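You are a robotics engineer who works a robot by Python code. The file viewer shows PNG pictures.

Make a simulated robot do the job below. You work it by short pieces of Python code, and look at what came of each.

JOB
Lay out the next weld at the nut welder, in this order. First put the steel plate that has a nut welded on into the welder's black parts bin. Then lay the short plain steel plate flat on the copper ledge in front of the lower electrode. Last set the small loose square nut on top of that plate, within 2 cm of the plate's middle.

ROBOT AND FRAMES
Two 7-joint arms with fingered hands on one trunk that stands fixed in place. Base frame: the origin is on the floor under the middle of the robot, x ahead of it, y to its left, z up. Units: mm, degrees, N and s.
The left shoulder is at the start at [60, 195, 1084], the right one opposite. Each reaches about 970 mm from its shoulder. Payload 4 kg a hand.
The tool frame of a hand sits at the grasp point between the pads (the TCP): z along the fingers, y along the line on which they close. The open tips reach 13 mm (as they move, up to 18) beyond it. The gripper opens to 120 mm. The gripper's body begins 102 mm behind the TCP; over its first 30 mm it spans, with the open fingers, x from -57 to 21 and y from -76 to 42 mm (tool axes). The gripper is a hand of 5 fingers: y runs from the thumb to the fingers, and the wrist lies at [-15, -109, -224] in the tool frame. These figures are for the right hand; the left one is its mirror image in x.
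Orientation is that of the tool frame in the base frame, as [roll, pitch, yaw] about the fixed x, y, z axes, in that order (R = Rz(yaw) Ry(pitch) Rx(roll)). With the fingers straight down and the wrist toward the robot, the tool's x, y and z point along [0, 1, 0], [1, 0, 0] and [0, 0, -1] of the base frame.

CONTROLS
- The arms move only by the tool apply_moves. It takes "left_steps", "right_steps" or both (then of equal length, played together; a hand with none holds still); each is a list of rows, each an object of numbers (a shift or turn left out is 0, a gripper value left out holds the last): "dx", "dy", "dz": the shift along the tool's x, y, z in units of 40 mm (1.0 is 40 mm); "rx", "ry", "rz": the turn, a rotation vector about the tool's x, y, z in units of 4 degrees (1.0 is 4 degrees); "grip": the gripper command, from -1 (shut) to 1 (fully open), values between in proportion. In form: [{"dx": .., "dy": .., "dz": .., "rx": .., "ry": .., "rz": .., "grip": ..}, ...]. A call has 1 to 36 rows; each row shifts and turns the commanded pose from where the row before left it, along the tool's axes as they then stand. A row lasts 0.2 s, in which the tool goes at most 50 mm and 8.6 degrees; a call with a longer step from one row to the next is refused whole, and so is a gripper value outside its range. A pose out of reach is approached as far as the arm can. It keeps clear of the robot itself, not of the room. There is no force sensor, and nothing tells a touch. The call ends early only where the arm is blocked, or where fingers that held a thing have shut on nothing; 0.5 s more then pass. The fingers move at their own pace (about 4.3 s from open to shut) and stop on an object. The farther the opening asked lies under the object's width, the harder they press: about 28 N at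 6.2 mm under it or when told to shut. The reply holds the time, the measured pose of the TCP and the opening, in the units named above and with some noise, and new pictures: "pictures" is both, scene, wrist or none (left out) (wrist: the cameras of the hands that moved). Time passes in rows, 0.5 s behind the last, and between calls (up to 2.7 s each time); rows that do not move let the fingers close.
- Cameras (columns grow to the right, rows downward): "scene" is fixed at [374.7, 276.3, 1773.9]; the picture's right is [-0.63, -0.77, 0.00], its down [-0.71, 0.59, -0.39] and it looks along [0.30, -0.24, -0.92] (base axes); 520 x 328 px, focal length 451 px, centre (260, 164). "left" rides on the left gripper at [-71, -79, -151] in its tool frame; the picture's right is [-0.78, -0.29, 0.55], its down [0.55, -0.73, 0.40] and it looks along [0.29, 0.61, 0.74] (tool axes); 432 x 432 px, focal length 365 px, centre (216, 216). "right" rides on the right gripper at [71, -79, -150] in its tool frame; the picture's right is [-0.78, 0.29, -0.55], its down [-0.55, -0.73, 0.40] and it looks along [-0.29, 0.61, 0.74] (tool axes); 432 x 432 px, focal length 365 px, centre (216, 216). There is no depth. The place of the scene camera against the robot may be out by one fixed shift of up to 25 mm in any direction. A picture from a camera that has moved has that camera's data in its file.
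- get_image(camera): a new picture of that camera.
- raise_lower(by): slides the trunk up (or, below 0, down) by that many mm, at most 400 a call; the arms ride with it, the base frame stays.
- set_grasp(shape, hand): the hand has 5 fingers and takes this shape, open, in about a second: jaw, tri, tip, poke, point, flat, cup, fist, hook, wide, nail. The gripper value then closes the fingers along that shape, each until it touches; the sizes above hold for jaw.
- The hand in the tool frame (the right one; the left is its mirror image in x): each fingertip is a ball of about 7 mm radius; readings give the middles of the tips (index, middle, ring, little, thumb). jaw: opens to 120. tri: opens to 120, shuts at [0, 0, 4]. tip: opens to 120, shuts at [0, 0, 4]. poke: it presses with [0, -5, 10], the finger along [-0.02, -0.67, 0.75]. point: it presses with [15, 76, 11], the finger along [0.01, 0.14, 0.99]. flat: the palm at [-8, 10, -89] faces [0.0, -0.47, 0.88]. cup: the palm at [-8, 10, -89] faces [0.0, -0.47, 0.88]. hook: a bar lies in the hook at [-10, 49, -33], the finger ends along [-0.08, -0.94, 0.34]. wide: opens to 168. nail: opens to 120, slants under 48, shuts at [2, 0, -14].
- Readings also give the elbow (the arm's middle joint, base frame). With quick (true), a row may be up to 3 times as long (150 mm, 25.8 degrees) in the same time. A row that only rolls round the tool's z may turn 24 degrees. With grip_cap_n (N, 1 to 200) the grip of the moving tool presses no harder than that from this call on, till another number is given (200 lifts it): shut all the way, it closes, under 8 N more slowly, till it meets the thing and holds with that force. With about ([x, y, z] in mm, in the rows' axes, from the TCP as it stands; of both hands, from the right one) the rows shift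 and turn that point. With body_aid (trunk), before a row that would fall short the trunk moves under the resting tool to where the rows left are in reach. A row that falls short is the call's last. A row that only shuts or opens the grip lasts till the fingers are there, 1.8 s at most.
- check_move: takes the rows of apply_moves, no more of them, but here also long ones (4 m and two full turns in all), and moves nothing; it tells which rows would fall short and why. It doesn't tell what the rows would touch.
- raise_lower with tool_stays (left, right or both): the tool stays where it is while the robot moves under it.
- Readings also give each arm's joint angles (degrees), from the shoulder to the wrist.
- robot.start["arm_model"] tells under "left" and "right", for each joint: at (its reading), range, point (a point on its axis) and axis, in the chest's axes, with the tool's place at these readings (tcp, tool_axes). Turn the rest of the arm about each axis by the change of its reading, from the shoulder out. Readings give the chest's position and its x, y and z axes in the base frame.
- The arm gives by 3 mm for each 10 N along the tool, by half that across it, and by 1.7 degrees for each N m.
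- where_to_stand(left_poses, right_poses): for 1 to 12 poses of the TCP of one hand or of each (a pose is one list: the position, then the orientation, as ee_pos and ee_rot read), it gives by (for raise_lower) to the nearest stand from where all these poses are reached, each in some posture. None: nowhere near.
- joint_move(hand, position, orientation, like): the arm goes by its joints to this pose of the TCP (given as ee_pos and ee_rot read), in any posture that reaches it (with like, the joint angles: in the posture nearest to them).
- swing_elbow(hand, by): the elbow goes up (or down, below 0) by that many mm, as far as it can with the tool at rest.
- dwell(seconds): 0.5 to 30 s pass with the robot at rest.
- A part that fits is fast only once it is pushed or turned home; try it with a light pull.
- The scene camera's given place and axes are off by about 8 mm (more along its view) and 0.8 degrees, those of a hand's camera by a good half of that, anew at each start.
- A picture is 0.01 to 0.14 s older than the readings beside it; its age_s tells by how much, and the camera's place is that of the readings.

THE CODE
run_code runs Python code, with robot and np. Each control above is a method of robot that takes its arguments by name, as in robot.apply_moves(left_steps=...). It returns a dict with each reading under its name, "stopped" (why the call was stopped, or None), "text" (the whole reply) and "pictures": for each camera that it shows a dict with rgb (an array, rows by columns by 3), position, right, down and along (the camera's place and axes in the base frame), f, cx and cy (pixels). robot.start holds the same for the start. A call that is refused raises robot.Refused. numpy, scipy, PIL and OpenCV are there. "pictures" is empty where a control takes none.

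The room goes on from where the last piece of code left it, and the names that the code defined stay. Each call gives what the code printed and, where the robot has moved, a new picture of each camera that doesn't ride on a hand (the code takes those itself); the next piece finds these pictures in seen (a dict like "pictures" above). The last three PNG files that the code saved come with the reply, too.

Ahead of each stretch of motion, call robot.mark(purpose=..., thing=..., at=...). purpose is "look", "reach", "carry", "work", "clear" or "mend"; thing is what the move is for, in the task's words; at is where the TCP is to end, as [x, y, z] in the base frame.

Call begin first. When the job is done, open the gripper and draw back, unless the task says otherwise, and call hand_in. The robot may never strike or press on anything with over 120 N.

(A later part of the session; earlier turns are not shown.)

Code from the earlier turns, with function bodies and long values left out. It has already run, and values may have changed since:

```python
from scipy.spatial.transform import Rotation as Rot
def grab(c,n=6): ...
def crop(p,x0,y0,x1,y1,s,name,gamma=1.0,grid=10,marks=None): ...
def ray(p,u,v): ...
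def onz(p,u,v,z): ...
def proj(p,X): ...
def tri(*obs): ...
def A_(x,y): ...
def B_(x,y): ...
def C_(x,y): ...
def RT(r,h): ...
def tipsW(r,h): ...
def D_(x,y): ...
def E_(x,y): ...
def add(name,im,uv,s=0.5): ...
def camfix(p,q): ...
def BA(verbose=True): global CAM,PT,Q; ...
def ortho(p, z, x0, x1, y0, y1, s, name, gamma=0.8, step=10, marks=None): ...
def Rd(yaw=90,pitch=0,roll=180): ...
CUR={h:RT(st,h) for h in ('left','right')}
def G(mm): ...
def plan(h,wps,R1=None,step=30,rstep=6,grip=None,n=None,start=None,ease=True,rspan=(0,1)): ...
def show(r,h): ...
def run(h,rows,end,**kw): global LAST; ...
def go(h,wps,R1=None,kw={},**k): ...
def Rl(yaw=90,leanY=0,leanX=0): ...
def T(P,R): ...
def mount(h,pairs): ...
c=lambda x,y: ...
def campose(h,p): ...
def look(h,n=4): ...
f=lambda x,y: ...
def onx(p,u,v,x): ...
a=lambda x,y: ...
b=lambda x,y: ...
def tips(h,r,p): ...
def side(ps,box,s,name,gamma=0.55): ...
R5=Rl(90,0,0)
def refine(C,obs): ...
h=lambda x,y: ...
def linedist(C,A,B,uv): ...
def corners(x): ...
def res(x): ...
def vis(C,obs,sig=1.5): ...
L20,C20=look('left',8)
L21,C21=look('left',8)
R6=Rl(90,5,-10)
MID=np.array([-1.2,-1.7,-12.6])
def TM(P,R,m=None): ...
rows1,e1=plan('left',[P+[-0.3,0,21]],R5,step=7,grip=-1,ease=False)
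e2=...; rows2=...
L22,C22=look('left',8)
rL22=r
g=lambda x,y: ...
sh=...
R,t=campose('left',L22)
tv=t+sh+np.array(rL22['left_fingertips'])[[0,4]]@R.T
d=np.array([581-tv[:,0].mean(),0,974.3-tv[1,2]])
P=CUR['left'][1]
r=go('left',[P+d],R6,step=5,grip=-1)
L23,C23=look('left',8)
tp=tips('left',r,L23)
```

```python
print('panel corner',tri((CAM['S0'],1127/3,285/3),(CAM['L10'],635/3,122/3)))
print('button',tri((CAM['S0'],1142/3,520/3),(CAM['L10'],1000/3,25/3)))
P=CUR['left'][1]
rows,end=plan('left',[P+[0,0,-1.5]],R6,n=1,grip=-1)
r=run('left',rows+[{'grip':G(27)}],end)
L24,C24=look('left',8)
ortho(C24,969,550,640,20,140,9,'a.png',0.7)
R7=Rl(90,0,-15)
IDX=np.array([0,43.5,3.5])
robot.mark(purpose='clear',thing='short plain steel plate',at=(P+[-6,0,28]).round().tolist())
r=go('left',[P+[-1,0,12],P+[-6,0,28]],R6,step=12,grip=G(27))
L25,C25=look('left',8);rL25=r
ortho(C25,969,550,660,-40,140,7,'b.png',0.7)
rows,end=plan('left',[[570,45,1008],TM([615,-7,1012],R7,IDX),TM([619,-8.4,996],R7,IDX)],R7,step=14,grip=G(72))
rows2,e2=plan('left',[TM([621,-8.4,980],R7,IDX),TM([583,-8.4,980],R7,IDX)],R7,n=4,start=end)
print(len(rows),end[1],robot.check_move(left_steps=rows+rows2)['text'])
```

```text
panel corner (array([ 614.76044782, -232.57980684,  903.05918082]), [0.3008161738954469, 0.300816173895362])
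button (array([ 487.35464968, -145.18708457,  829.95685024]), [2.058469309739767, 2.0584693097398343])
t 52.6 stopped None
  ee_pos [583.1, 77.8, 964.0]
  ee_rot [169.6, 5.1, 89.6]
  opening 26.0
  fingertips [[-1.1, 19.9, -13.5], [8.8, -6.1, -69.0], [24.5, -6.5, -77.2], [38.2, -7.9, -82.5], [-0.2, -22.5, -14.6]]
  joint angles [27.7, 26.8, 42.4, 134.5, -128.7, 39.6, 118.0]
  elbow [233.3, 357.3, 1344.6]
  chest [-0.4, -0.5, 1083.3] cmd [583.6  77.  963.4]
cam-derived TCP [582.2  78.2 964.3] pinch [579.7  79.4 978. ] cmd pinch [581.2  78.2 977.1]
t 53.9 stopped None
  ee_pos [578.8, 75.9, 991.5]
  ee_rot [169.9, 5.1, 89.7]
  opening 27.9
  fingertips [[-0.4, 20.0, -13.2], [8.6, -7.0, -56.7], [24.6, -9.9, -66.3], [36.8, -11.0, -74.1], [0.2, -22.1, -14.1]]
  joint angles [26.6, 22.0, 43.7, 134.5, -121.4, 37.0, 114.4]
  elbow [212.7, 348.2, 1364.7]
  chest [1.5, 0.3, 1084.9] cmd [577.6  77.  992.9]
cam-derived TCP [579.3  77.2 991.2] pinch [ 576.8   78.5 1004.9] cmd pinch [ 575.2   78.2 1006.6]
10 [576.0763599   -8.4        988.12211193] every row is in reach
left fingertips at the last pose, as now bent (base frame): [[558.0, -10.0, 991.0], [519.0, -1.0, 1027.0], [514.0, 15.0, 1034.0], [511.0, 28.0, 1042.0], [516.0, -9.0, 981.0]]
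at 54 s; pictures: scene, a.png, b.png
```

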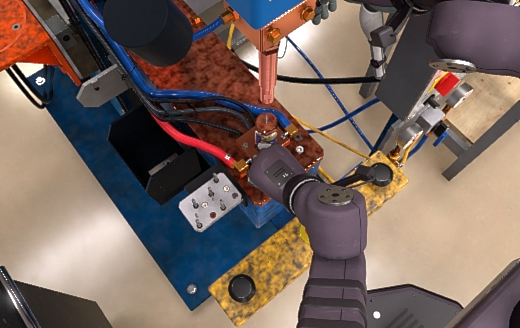

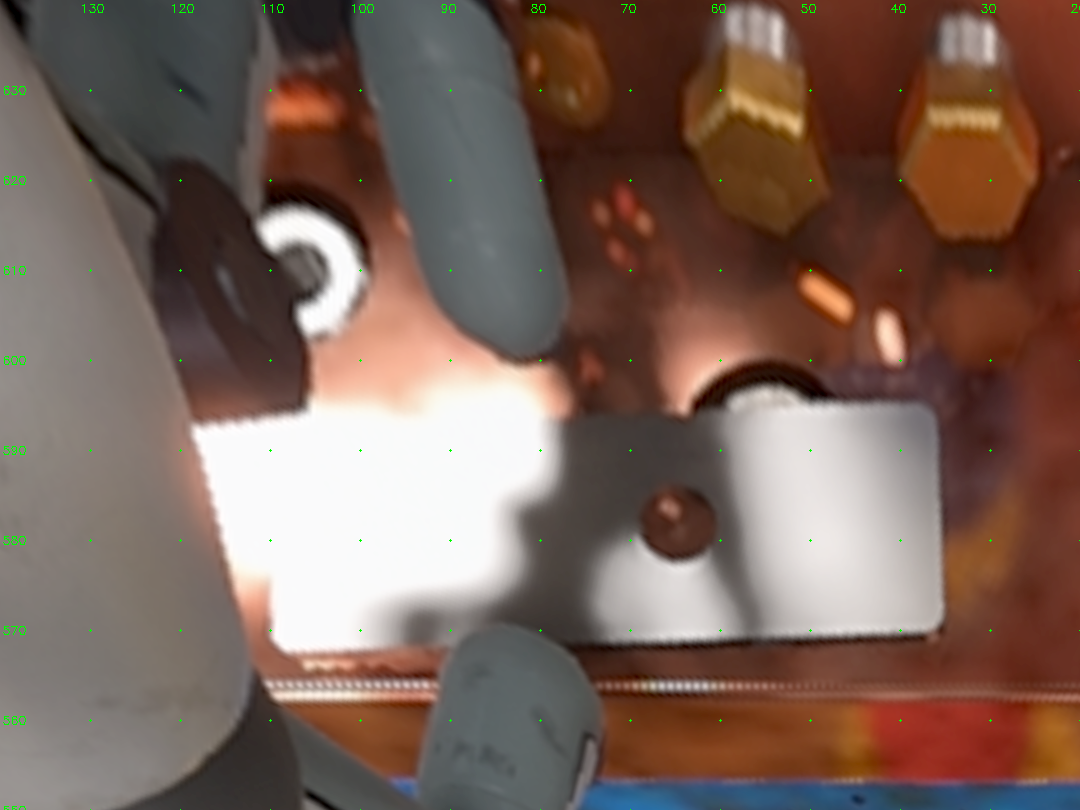

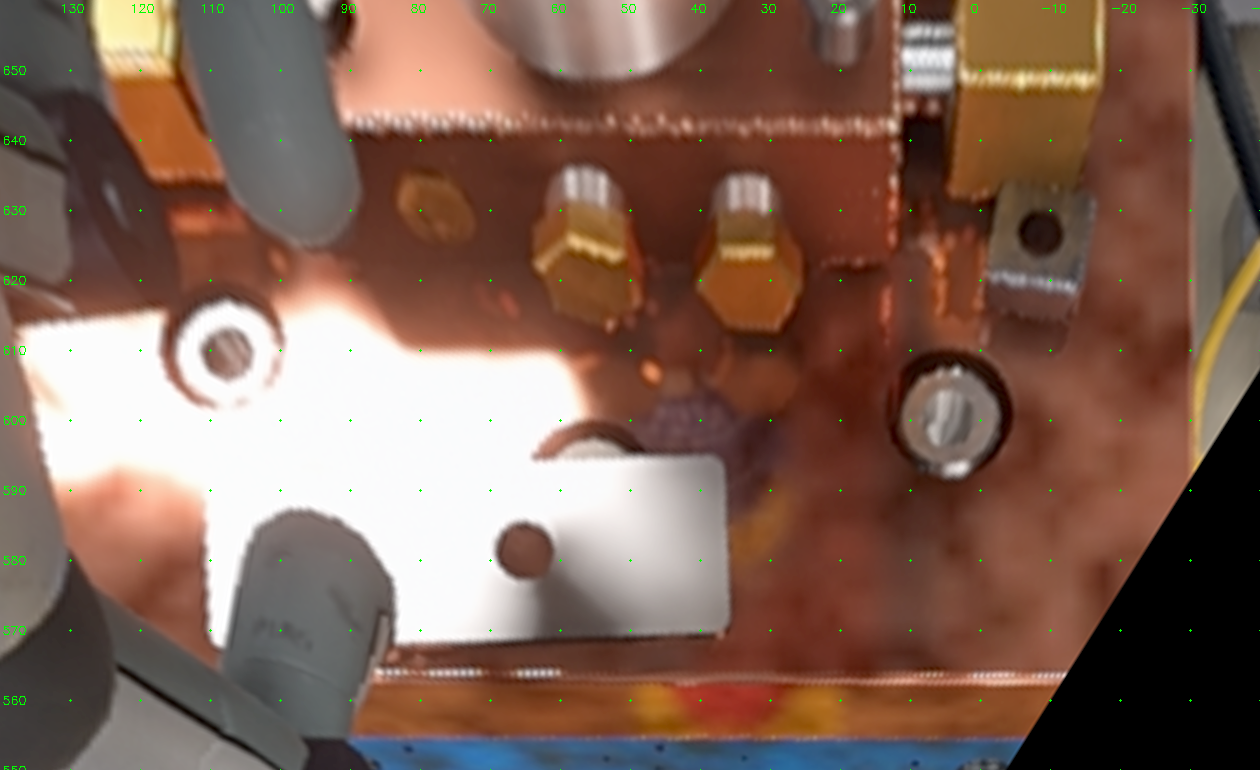

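```python
robot.mark(purpose='reach',thing='small loose square nut',at=TM([622,-8.4,979],R7,IDX).round().tolist())
r=go('left',[[562,45,1003],TM([613,-4,1008],R7,IDX),TM([620,-8.4,994],R7,IDX)],R7,step=14,grip=G(72))
L26,C26=look('left',8);rL26=r
tp=tips('left',r,L26);print(tp.round(1))
print(robot.check_move(left_steps=[{'dz':0}])['text'])
crop(L26,100,130,320,400,5,'b.png',0.65,grid=20,marks=[proj(C26,PT[k]) for k in ('nut','boltR','blockcornerR','brassR_near','brassR_far','brassR_nearL')]+[proj(C26,tp[0])])
```

```text
t 56.6 stopped None
  ee_pos [578.8, -9.6, 988.2]
  ee_rot [165.0, 0.1, 89.9]
  opening 71.7
  fingertips [[0.3, 42.6, 3.4], [8.6, -7.2, -56.5], [24.6, -9.9, -66.3], [37.2, -11.3, -73.0], [-1.2, -44.0, 4.4]]
  joint angles [10.4, 33.1, 42.1, 131.6, -121.2, 56.7, 118.0]
  elbow [274.1, 305.7, 1343.0]
  chest [1.6, 0.0, 1084.9] cmd [577.1  -8.4 986.1]
cam-derived TCP [578.   -9.9 986.9] pinch [ 574.4   -9.9 1000.4] cmd pinch [573.5  -8.4 999.6]
[[620.3  -9.5 995.1]
 [536.9 -11.  971.7]]
every row is in reach
left fingertips at the last pose, as now bent (base frame): [[621.0, -9.0, 995.0], [557.0, -1.0, 1040.0], [551.0, 15.0, 1049.0], [548.0, 28.0, 1055.0], [537.0, -10.0, 972.0]]
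at 57 s; pictures: scene, b.png
```

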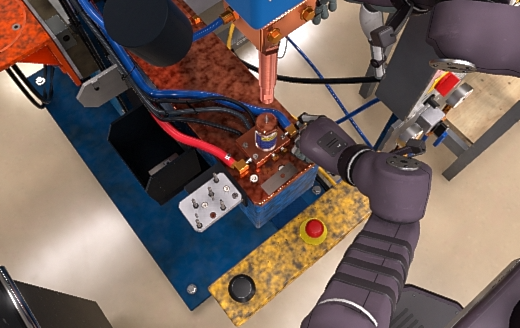

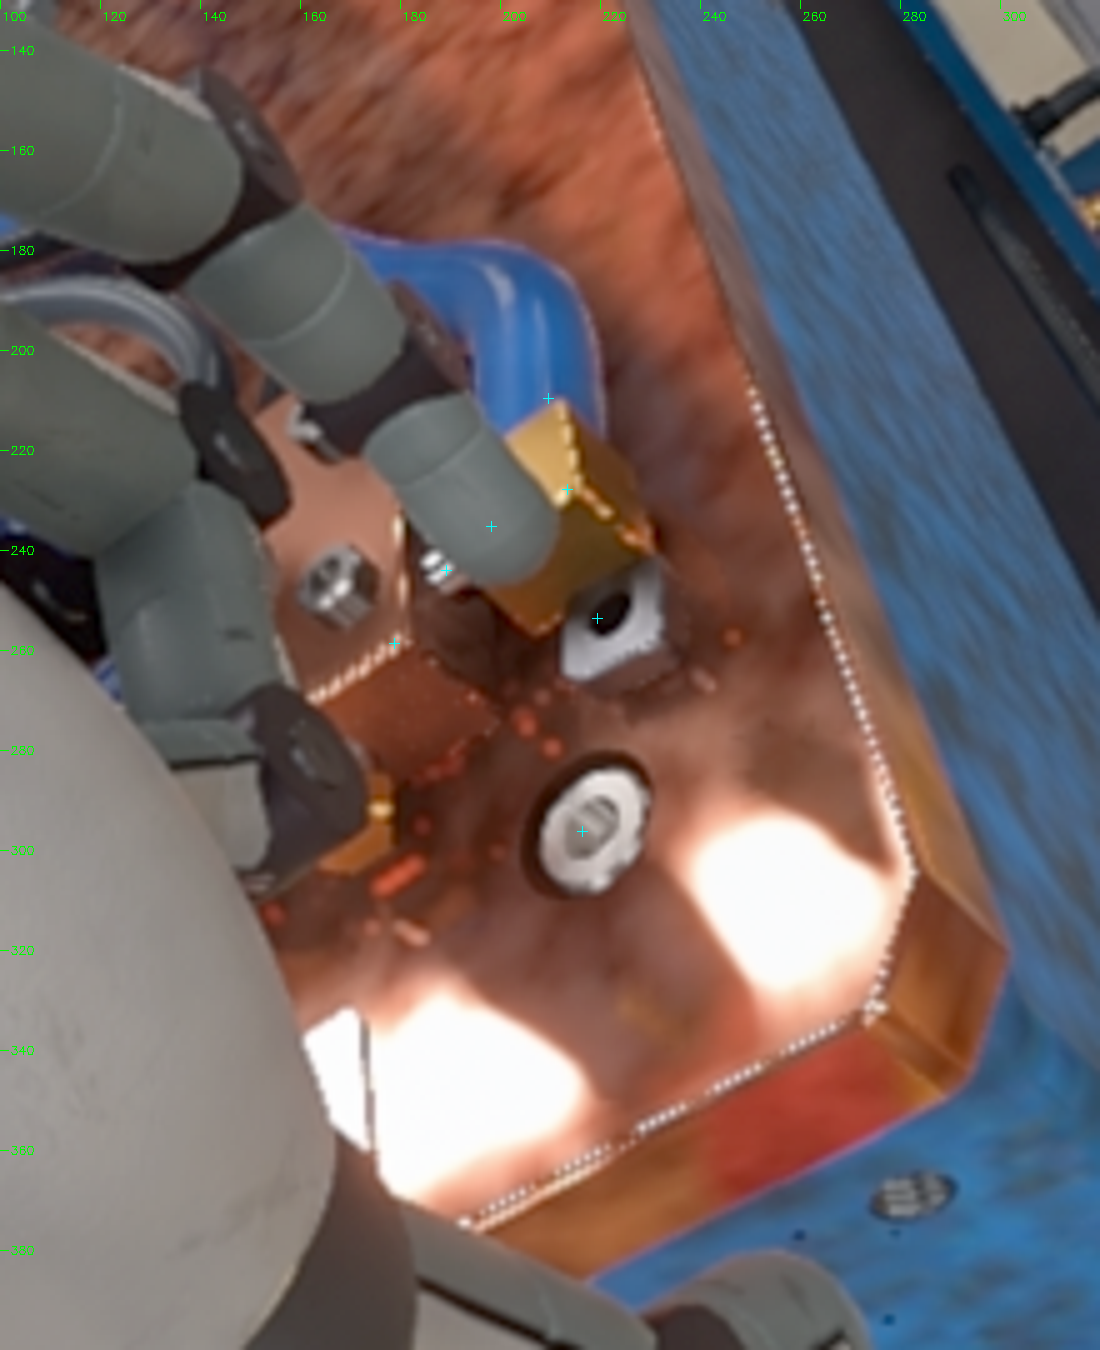

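```python
g=lambda x,y:(100+x/5,130+y/5)
C26r,sh=vis(C26,[(PT['nut'],g(607,613)),(PT['boltR'],g(594,829)),(PT['brassR_near'],g(576,489)),(PT['blockcornerR'],g(408,642)),(PT['brassR_far'],g(563,397))])
R,t=campose('left',L26);tv=t+sh+np.array(rL26['left_fingertips'])[[0,4]]@R.T;print(tv.round(1))
d=np.array([622.5,-8.4,978.3])-tv[0];print(d)
P=CUR['left'][1]
r=go('left',[P+[d[0]*.7,d[1],d[2]*.55],P+d],R7,step=6,grip=G(72))
L27,C27=look('left',8);rL27=r
tp=tips('left',r,L27);print(tp.round(1))
print(robot.check_move(left_steps=[{'dz':0}])['text'])
crop(L27,140,180,260,310,9,'b.png',0.65,grid=20,marks=[proj(C27,PT[k]) for k in ('nut','boltR','blockcornerR')]+[proj(C27,tp[0])])
```

```text
shift [-0.36  0.9   0.87 -0.01 -0.04  0.  ] res [ 0.4  0.6  0.  -0.1  0.5 -0.3 -0.5 -0.1 -0.7  0. ]
[[619.7  -8.7 995.5]
 [536.3 -10.3 972.1]]
[  2.78764791   0.34851171 -17.23802108]
t 57.8 stopped None
  ee_pos [580.6, -9.3, 970.7]
  ee_rot [164.8, 0.2, 89.9]
  opening 71.7
  fingertips [[0.3, 42.6, 3.4], [8.6, -7.2, -56.5], [24.6, -9.9, -66.3], [37.2, -11.3, -73.0], [0.0, -43.9, 3.9]]
  joint angles [10.7, 35.3, 40.7, 131.6, -124.6, 57.5, 119.8]
  elbow [286.2, 307.0, 1333.0]
  chest [1.4, 0.0, 1084.9] cmd [580.8  -9.6 969.7]
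cam-derived TCP [580.5  -9.5 971.3] pinch [576.9  -9.4 984.9] cmd pinch [577.2  -9.6 983.2]
[[622.5  -9.1 979. ]
 [539.2  -9.5 955.9]]
every row is in reach
left fingertips at the last pose, as now bent (base frame): [[623.0, -9.0, 978.0], [559.0, -1.0, 1023.0], [554.0, 15.0, 1031.0], [551.0, 28.0, 1038.0], [539.0, -9.0, 955.0]]
at 58 s; pictures: scene, b.png
```

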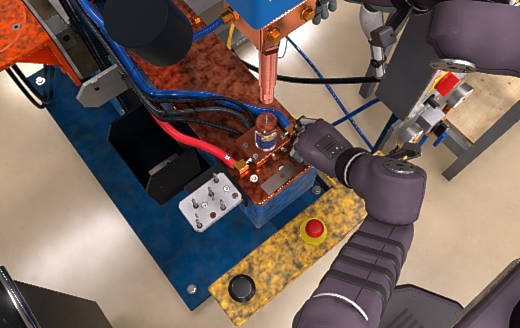

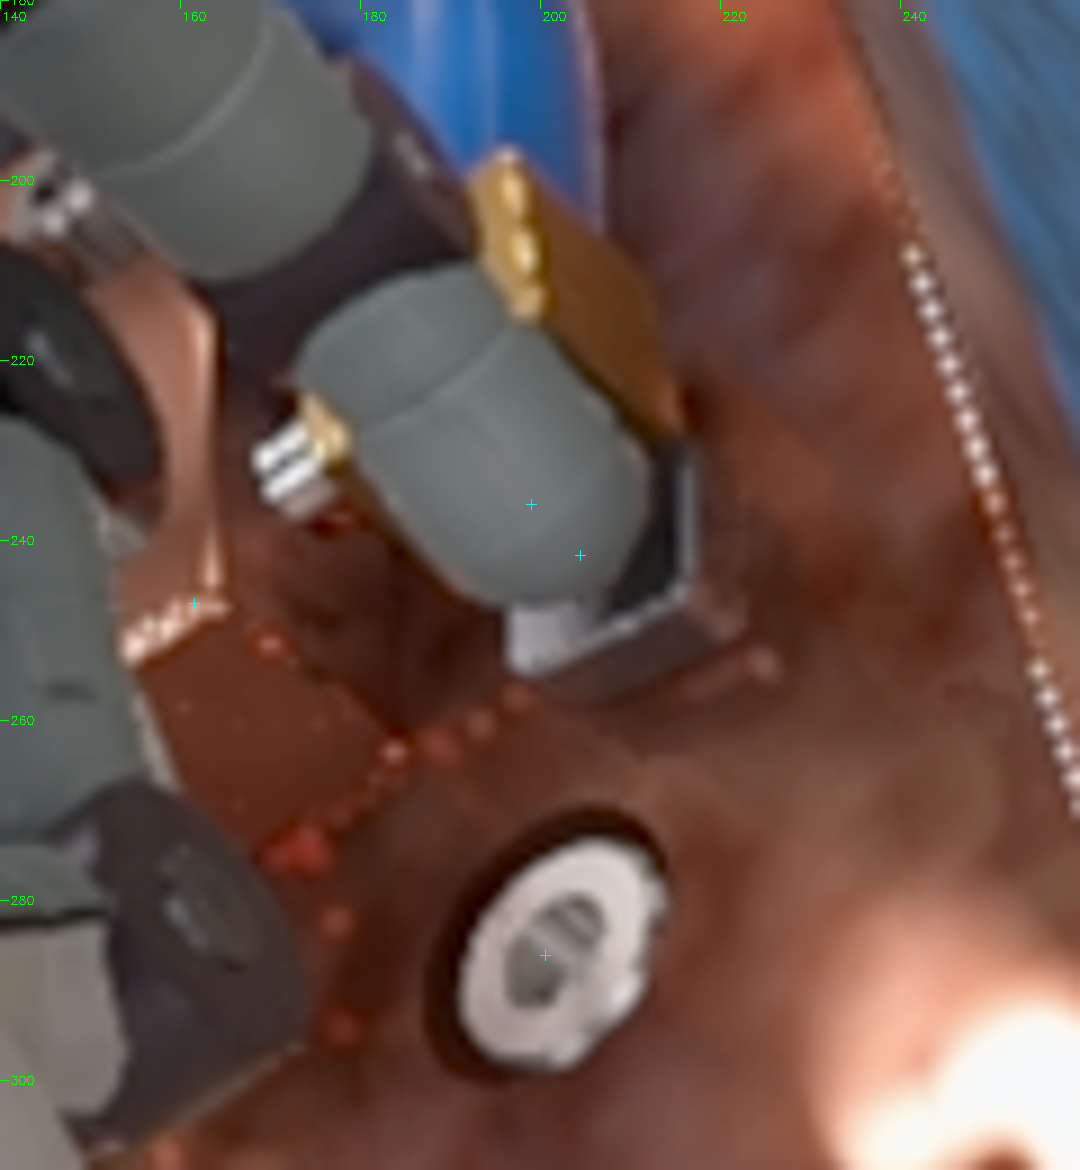

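```python
P=CUR['left'][1]
robot.mark(purpose='work',thing='small loose square nut',at=(P+[-38,-2,-1]).round().tolist())
r=go('left',[P+[-2,-0.3,-1],P+[-16,-2,-1],P+[-38,-2,-1]],R7,step=5,grip=G(72))
L28,C28=look('left',8);rL28=r
tp=tips('left',r,L28);print(tp.round(1))
print(robot.check_move(left_steps=[{'dz':0}])['text'])
crop(L28,120,130,280,310,7,'b.png',0.65,grid=20,marks=[proj(C28,PT[k]) for k in ('nut','boltR','blockcornerR')]+[proj(C28,tp[0])])
```

```text
t 60.4 stopped None
  ee_pos [543.4, -10.2, 970.9]
  ee_rot [164.4, 0.1, 90.1]
  opening 71.9
  fingertips [[-0.2, 43.4, 4.9], [8.6, -7.2, -56.5], [24.6, -9.9, -66.3], [37.2, -11.3, -73.0], [0.0, -43.9, 3.9]]
  joint angles [10.4, 32.6, 42.3, 137.7, -124.5, 60.1, 124.1]
  elbow [275.5, 301.9, 1344.3]
  chest [1.2, 0.1, 1084.9] cmd [542.5 -11.5 970.3]
cam-derived TCP [543.6  -9.6 971.7] pinch [539.8  -9.6 985.1] cmd pinch [538.9 -11.5 983.9]
[[586.6 -10.  978.4]
 [502.3  -9.9 955.8]]
every row is in reach
left fingertips at the last pose, as now bent (base frame): [[586.0, -11.0, 976.0], [521.0, -2.0, 1021.0], [516.0, 14.0, 1030.0], [513.0, 27.0, 1037.0], [501.0, -10.0, 954.0]]
at 60 s; pictures: scene, b.png
```

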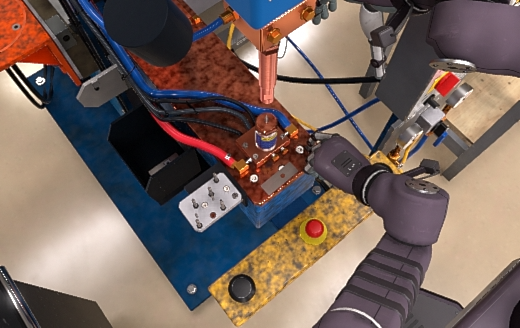

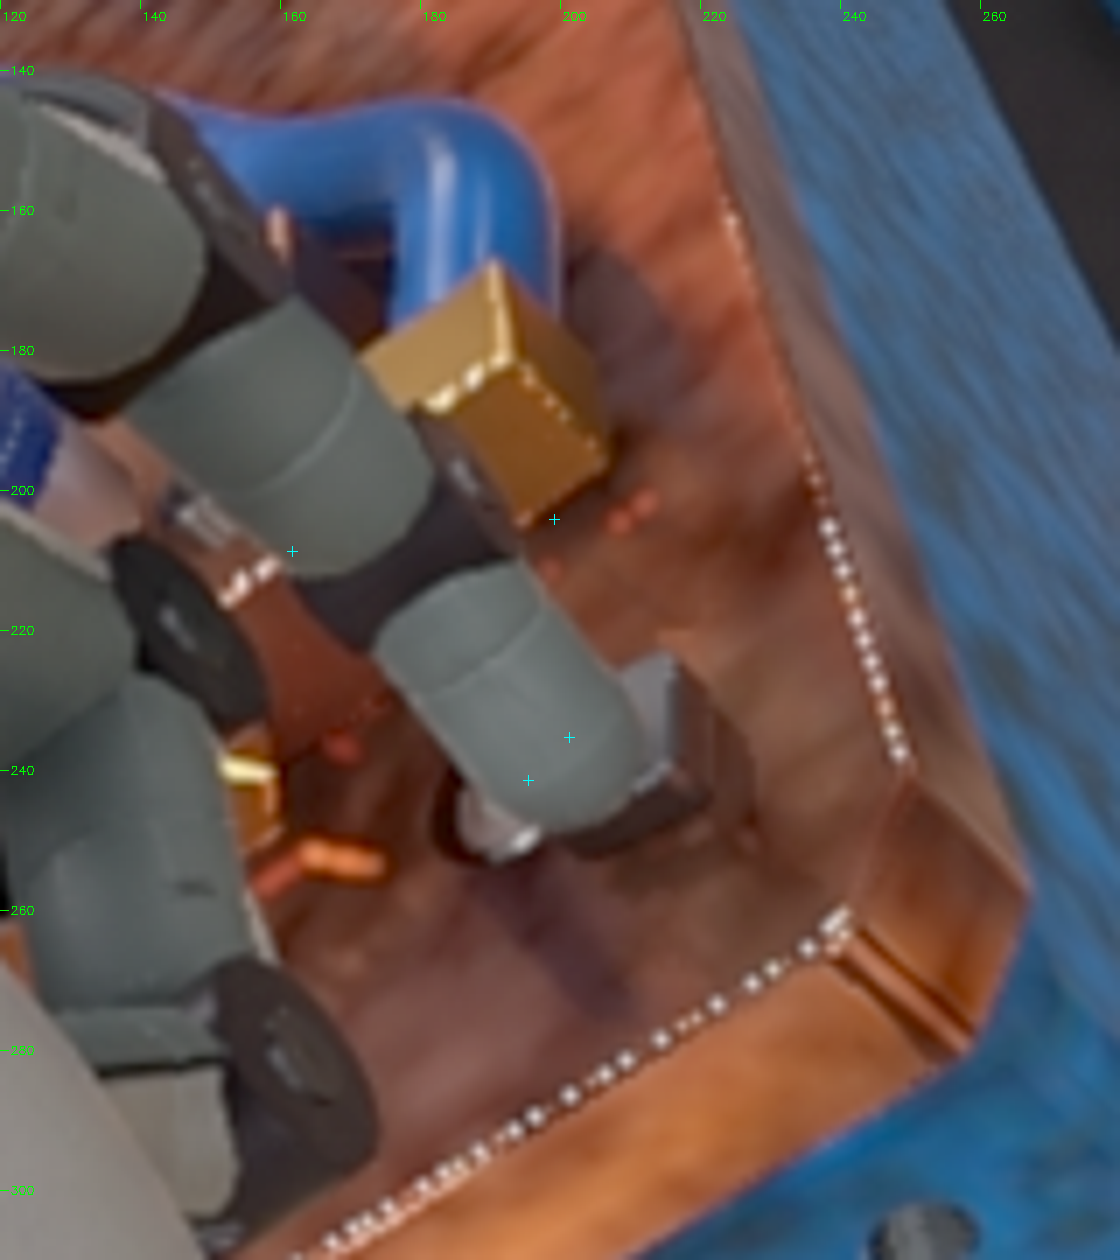

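```python
g=lambda x,y:(120+x/7,130+y/7)
C28r,sh=vis(C28,[(PT['brassR_near'],g(513,356)),(PT['brassR_far'],g(496,258)),(PT['brassR_farL'],g(356,354))])
a_,b_=onz(C28r,*g(672,650),973.3),onz(C28r,*g(668,765),973.3);u=(a_-b_)/np.linalg.norm(a_-b_)
NUT=(a_+b_)/2+6.6*np.array([-u[1],u[0],0]);print(a_,b_,NUT,np.degrees(np.arctan2(u[1],u[0])))
R8=Rl(-5,0,-21)
MID2=np.array([-0.8,-1.2,-13.8])
P=CUR['left'][1]
rows,end=plan('left',[P+[0,0,12],P+[12,0,32],TM([NUT[0]-8,NUT[1],1012],R8,MID2),TM([NUT[0],NUT[1],996],R8,MID2)],R8,step=12,rstep=8,grip=G(24),rspan=(0.1,0.95))
for i in range(3): rows[i]['grip']=G(72)
def sim(h,rows,pts):
    R,t=CUR[h]
    for w in rows:
        t=t+R@(40*np.array([w['dx'],w['dy'],w['dz']]));R=R@Rot.from_rotvec(np.radians(4*np.array([w['rx'],w['ry'],w['rz']]))).as_matrix()
        print(' '.join(str((t+R@np.array(p)).round().astype(int)) for p in pts))
sim('left',rows,[(0,43,4),(0,-44,4),(0,20,-14),(0,-20,-14),(50,30,-55),(58,42,-102),(58,-60,-120)])
print(robot.check_move(left_steps=rows)['text'])
```

```text
shift [-0.34 -0.21  0.08 -0.01  0.   -0.01] res [ 0.  -0.7  0.4 -0.7 -0.4  1.4]
[595.52966226 -17.8810722  973.3       ] [583.02797875 -15.53290539 973.3       ] [590.49718041 -10.22041812 973.3       ] -10.637811589329198
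[586 -10 982] [502 -10 959] [559 -10 993] [521 -10 983] [ 558   40 1035] [ 558   48 1084] [ 455   48 1075]
[586 -10 985] [502 -10 963] [559 -10 997] [521 -10 986] [ 558   40 1039] [ 558   48 1087] [ 455   48 1078]
[586 -11 989] [502  -8 967] [ 559  -10 1001] [521  -9 990] [ 560   39 1044] [ 560   46 1092] [ 457   50 1083]
[586 -16 994] [503  -3 971] [ 559  -13 1005] [521  -7 995] [ 565   35 1050] [ 565   41 1099] [ 463   56 1089]
[ 587  -21 1000] [506   2 977] [ 560  -15 1011] [ 523   -5 1001] [ 571   30 1057] [ 571   34 1106] [ 471   60 1097]
[ 588  -26 1005] [511   7 983] [ 563  -17 1017] [ 527   -2 1007] [ 578   25 1065] [ 578   27 1114] [ 482   65 1105]
[ 590  -31 1009] [517  12 988] [ 565  -20 1021] [ 532    0 1011] [ 585   18 1070] [ 585   18 1120] [ 495   68 1112]
[ 591  -35 1009] [524  17 990] [ 568  -22 1022] [ 537    2 1013] [ 592   11 1073] [ 592    9 1122] [ 508   70 1116]
[ 593  -40 1008] [534  21 991] [ 572  -24 1021] [ 544    4 1013] [ 599    3 1073] [ 598   -1 1122] [ 523   71 1119]
[ 595  -44 1007] [544  25 991] [ 576  -27 1020] [ 553    5 1013] [ 607   -5 1073] [ 605  -11 1122] [ 539   70 1121]
[ 598  -48 1004] [556  27 992] [ 581  -28 1018] [ 562    6 1012] [ 613  -13 1073] [ 610  -20 1121] [ 556   68 1124]
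[ 599  -51 1002] [567  29 992] [ 585  -30 1016] [ 570    7 1012] [ 618  -21 1072] [ 614  -30 1120] [ 570   64 1126]
[599 -53 999] [577  31 993] [ 587  -31 1015] [ 577    8 1012] [ 621  -28 1070] [ 615  -38 1118] [ 583   60 1127]
[598 -54 996] [585  32 993] [ 588  -31 1012] [ 582    8 1010] [ 621  -34 1068] [ 614  -45 1116] [ 593   55 1128]
[596 -54 992] [591  32 991] [ 588  -32 1008] [ 586    8 1008] [ 621  -39 1064] [ 613  -51 1111] [ 601   51 1127]
[594 -54 986] [597  32 988] [ 588  -31 1003] [ 590    8 1004] [ 620  -44 1059] [ 610  -56 1106] [ 608   46 1124]
[593 -54 982] [600  32 984] [589 -31 999] [ 592    8 1000] [ 620  -46 1055] [ 609  -58 1101] [ 611   43 1121]
[594 -54 978] [601  32 981] [589 -31 996] [593   8 997] [ 620  -46 1052] [ 610  -58 1098] [ 612   43 1118]
every row is in reach
left fingertips at the last pose, as now bent (base frame): [[594.0, -55.0, 975.0], [583.0, -6.0, 1037.0], [594.0, -4.0, 1052.0], [604.0, -4.0, 1063.0], [600.0, 32.0, 979.0]]
at 60 s; pictures: scene
```

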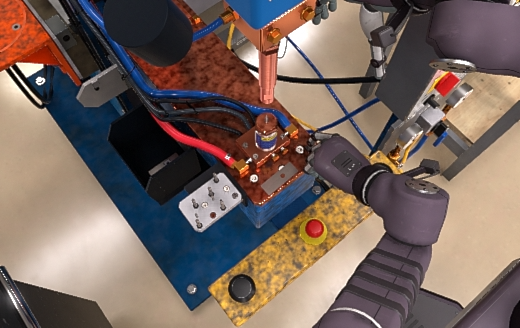

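```python
R8=Rot.from_euler('z',-8,degrees=True).as_matrix()@Rl(0,0,-21)
robot.mark(purpose='reach',thing='small loose square nut',at=TM([NUT[0],NUT[1],975],R8,MID2).round().tolist())
rows,end=plan('left',[P+[0,0,12],P+[12,0,32],TM([NUT[0]-8,NUT[1],1012],R8,MID2),TM([NUT[0],NUT[1],994],R8,MID2)],R8,step=12,rstep=8,grip=G(24),rspan=(0.1,0.95))
for i in range(2): rows[i]['grip']=G(72)
r=run('left',rows,end)
L29,C29=look('left',8);rL29=r
tp=tips('left',r,L29);print(tp.round(1))
print(robot.check_move(left_steps=[{'dz':0}])['text'])
crop(L29,130,210,330,432,5,'b.png',0.65,grid=20,marks=[proj(C29,PT[k]) for k in ('boltR','blockcornerR','brassR_near')]+[proj(C29,x) for x in tp]+[proj(C29,NUT)])
ortho(C29,973.3,555,635,-45,45,11,'a.png',0.6)
```

```text
t 64.4 stopped None
  ee_pos [594.9, -12.8, 980.5]
  ee_rot [180.0, -21.0, -8.0]
  opening 24.7
  fingertips [[-0.5, 20.6, -13.0], [9.8, -8.5, -55.7], [24.6, -9.9, -66.3], [37.2, -11.3, -73.0], [-0.9, -20.8, -13.8]]
  joint angles [-7.2, 29.3, 1.3, 109.4, -144.8, -31.0, 52.2]
  elbow [264.4, 267.0, 1365.3]
  chest [1.8, 0.1, 1084.9] cmd [596.  -12.2 981.4]
cam-derived TCP [595.2 -12.6 979.3] pinch [590.2 -11.9 992.4] cmd pinch [591.  -11.5 994.5]
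[[587.2 -32.4 991.6]
 [592.3   8.7 992.3]]
every row is in reach
left fingertips at the last pose, as now bent (base frame): [[587.0, -32.0, 991.0], [585.0, -4.0, 1035.0], [595.0, -3.0, 1049.0], [605.0, -4.0, 1061.0], [592.0, 7.0, 992.0]]
at 64 s; pictures: scene, b.png, a.png
```

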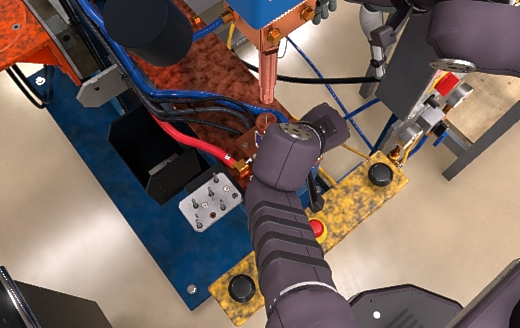

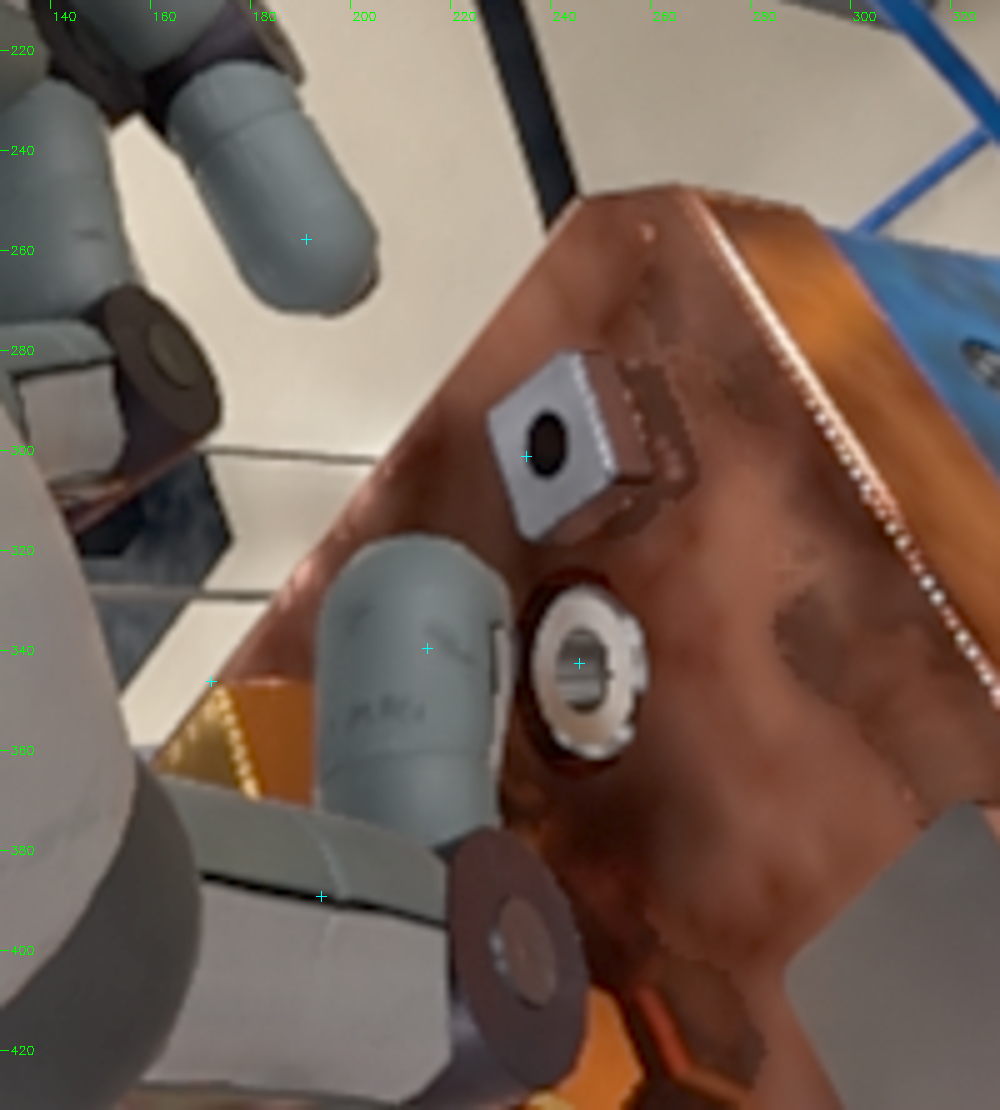

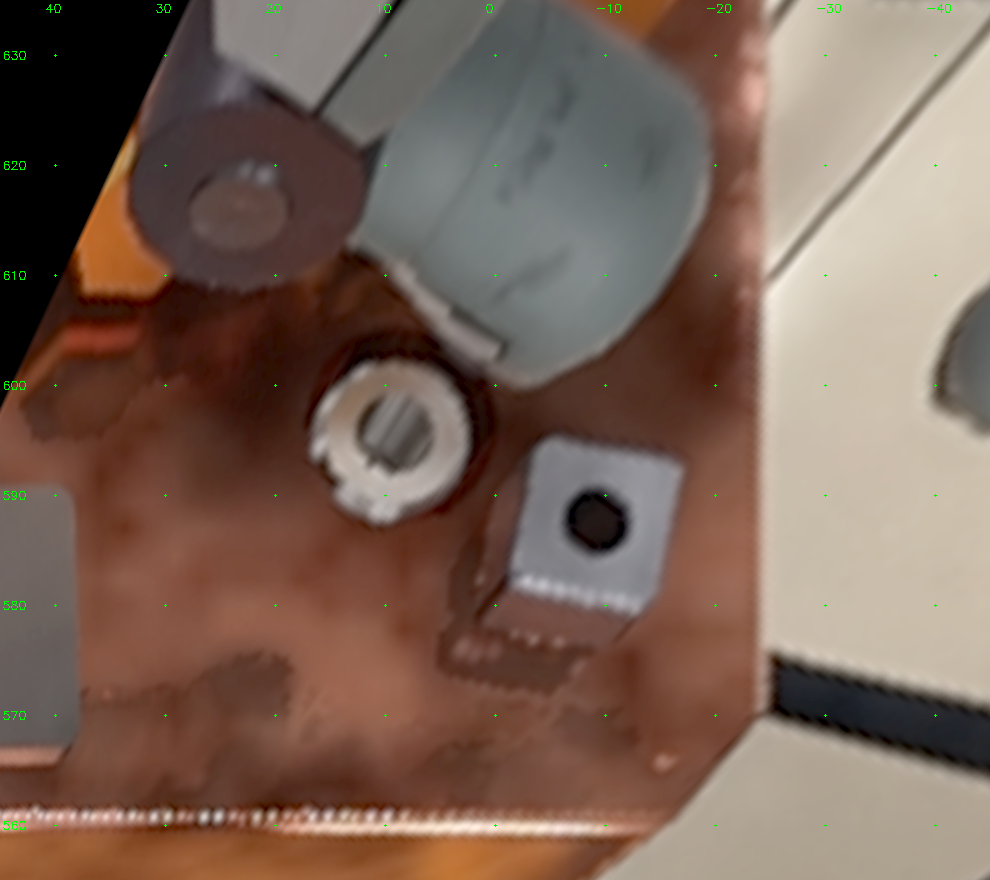

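```python
g=lambda x,y:(130+x/5,210+y/5)
C29r,sh=vis(C29,[(PT['brassR_near'],g(218,681)),(PT['boltR'],g(586,671))])
R,t=campose('left',L29);tv=t+sh+np.array(rL29['left_fingertips'])[[0,4]]@R.T;print(tv.round(1))
NUT=onz(C29r,*g(547,444),973.3);print(NUT)
d=np.array([NUT[0],NUT[1]-0.7,974.7])-tv.mean(0);print(d)
P=CUR['left'][1]
r=go('left',[P+[d[0],d[1],d[2]*.6],P+d],R8,step=6,grip=G(24))
L30,C30=look('left',8);rL30=r
tp=tips('left',r,L30);print(tp.round(1))
print(robot.check_move(left_steps=[{'dz':0}])['text'])
crop(L30,140,220,290,400,6,'b.png',0.65,grid=20,marks=[proj(C30,PT[k]) for k in ('boltR','brassR_near')]+[proj(C30,x) for x in tp]+[proj(C30,NUT)])
```

```text
shift [-0.05 -0.41  0.55 -0.   -0.02 -0.02] res [-0.1  0.8  0.  -0.8]
[[587.2 -32.7 991.8]
 [592.3   8.4 992.5]]
[588.0141462  -10.18103915 973.3       ]
[ -1.73537089   1.30718437 -17.45951487]
t 65.7 stopped None
  ee_pos [594.4, -11.9, 961.3]
  ee_rot [180.0, -20.8, -8.0]
  opening 24.7
  fingertips [[-0.5, 20.6, -13.0], [9.8, -8.5, -55.7], [24.6, -9.9, -66.3], [37.2, -11.3, -73.0], [-0.9, -20.8, -13.8]]
  joint angles [-5.6, 30.7, 2.5, 110.8, -143.0, -28.7, 49.2]
  elbow [269.9, 271.7, 1356.9]
  chest [1.8, 0.0, 1084.9] cmd [593.4 -11.3 961.9]
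cam-derived TCP [593.7 -12.3 961.4] pinch [588.8 -11.6 974.4] cmd pinch [588.5 -10.6 975. ]
[[586.1 -31.9 973.3]
 [591.1   9.2 973.9]]
every row is in reach
left fingertips at the last pose, as now bent (base frame): [[585.0, -31.0, 974.0], [583.0, -2.0, 1017.0], [594.0, -2.0, 1032.0], [603.0, -2.0, 1043.0], [591.0, 9.0, 974.0]]
at 66 s; pictures: scene, b.png
```

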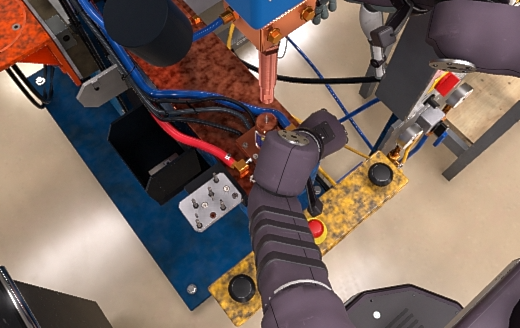

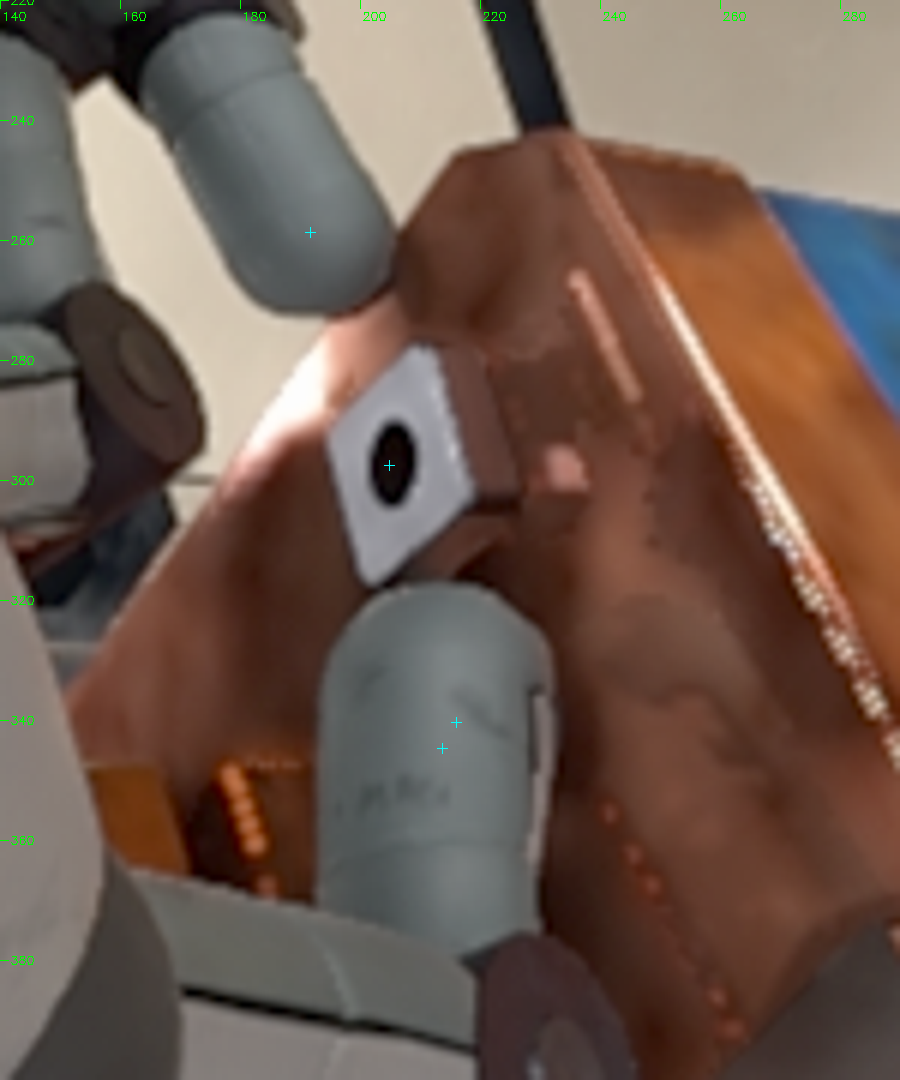

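```python
r=run('left',[{'grip':-1},{'grip':-1}],CUR['left'],grip_cap_n=5)
L31,C31=look('left',8);rL31=r
tp=tips('left',r,L31);print(tp.round(1))
side([L30,L31],(160,230,270,380),6,'b.png',0.65)
```

```text
t 67.3 stopped None
  ee_pos [593.5, -11.3, 961.0]
  ee_rot [180.0, -20.8, -8.0]
  opening 8.9
  fingertips [[-1.9, 11.0, -12.8], [7.2, -6.2, -63.6], [24.6, -9.2, -72.7], [36.9, -9.4, -79.7], [-2.0, -15.0, -13.7]]
  joint angles [-5.5, 30.6, 2.6, 110.8, -143.0, -28.7, 49.1]
  elbow [269.9, 271.7, 1356.9]
  chest [1.7, 0.1, 1084.9] cmd [593.7 -12.3 961.4]
cam-derived TCP [594.5 -11.6 961. ] pinch [589.5 -10.9 974. ] cmd pinch [588.8 -11.6 974.4]
[[586.4 -21.6 972.2]
 [589.5   4.3 973.1]]
at 67 s; pictures: scene, b.png
```

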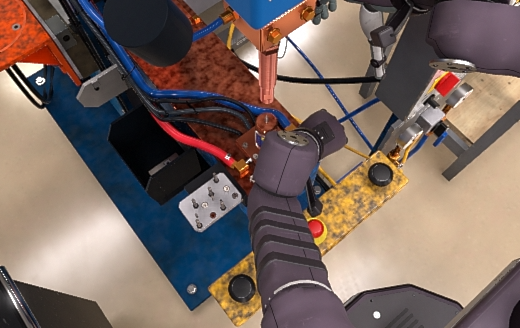

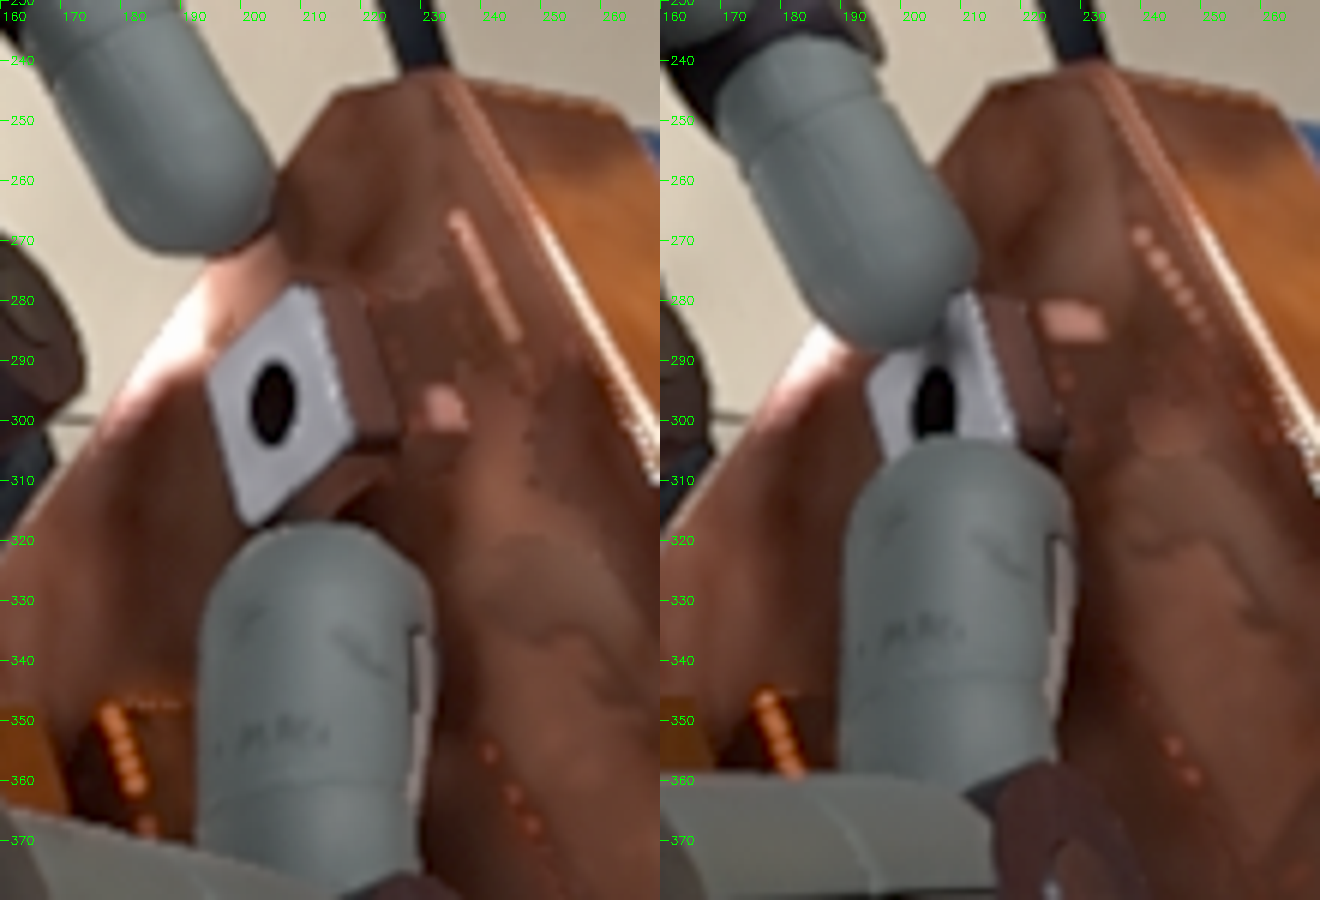

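```python
R9=Rl(0,0,-21)
MID3=np.array([-2,-2,-13.3])
P=CUR['left'][1]
robot.mark(purpose='carry',thing='small loose square nut',at=TM([581.4,70,976],R9,MID3).round().tolist())
rows1,e1=plan('left',[P+[0,0,15]],R8,step=8,grip=-1,ease=False)
rows2,e2=plan('left',[TM(p,R9,MID3) for p in ([586,8,999],[582,52,999],[581.4,70,989])],R9,step=14,grip=-1,start=e1)
print(robot.check_move(left_steps=rows1+rows2)['text'])
r=run('left',rows1+rows2,e2)
L32,C32=look('left',8);rL32=r
tp=tips('left',r,L32);print(tp.round(1))
crop(L32,110,140,330,420,4,'b.png',0.65,grid=20,marks=[proj(C32,PT[k]) for k in ('boltR','brassR_near','boltL')]+[proj(C32,[581.3,65,969])])
ortho(C32,969,550,640,-10,130,8,'a.png',0.65)
```

```text
every row is in reach
left fingertips at the last pose, as now bent (base frame): [[581.0, 57.0, 989.0], [572.0, 75.0, 1041.0], [583.0, 77.0, 1055.0], [593.0, 77.0, 1065.0], [580.0, 82.0, 990.0]]
t 70.0 stopped None
  ee_pos [587.3, 66.6, 977.1]
  ee_rot [-179.9, -21.0, 0.0]
  opening 8.9
  fingertips [[-2.0, 9.5, -12.6], [7.2, -6.2, -63.6], [24.2, -7.5, -73.0], [36.7, -8.7, -79.8], [-2.0, -15.0, -13.7]]
  joint angles [-1.3, 22.3, -0.8, 116.8, -140.0, -28.9, 46.9]
  elbow [226.3, 297.3, 1378.2]
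  chest [1.7, 0.2, 1084.9] cmd [588.   68.  977.3]
cam-derived TCP [588.6  69.1 979. ] pinch [583.6  69.  992.1] cmd pinch [583.   68.  990.4]
[[581.8  58.7 989.4]
 [581.4  83.2 990.5]]
at 70 s; pictures: scene, b.png, a.png
```

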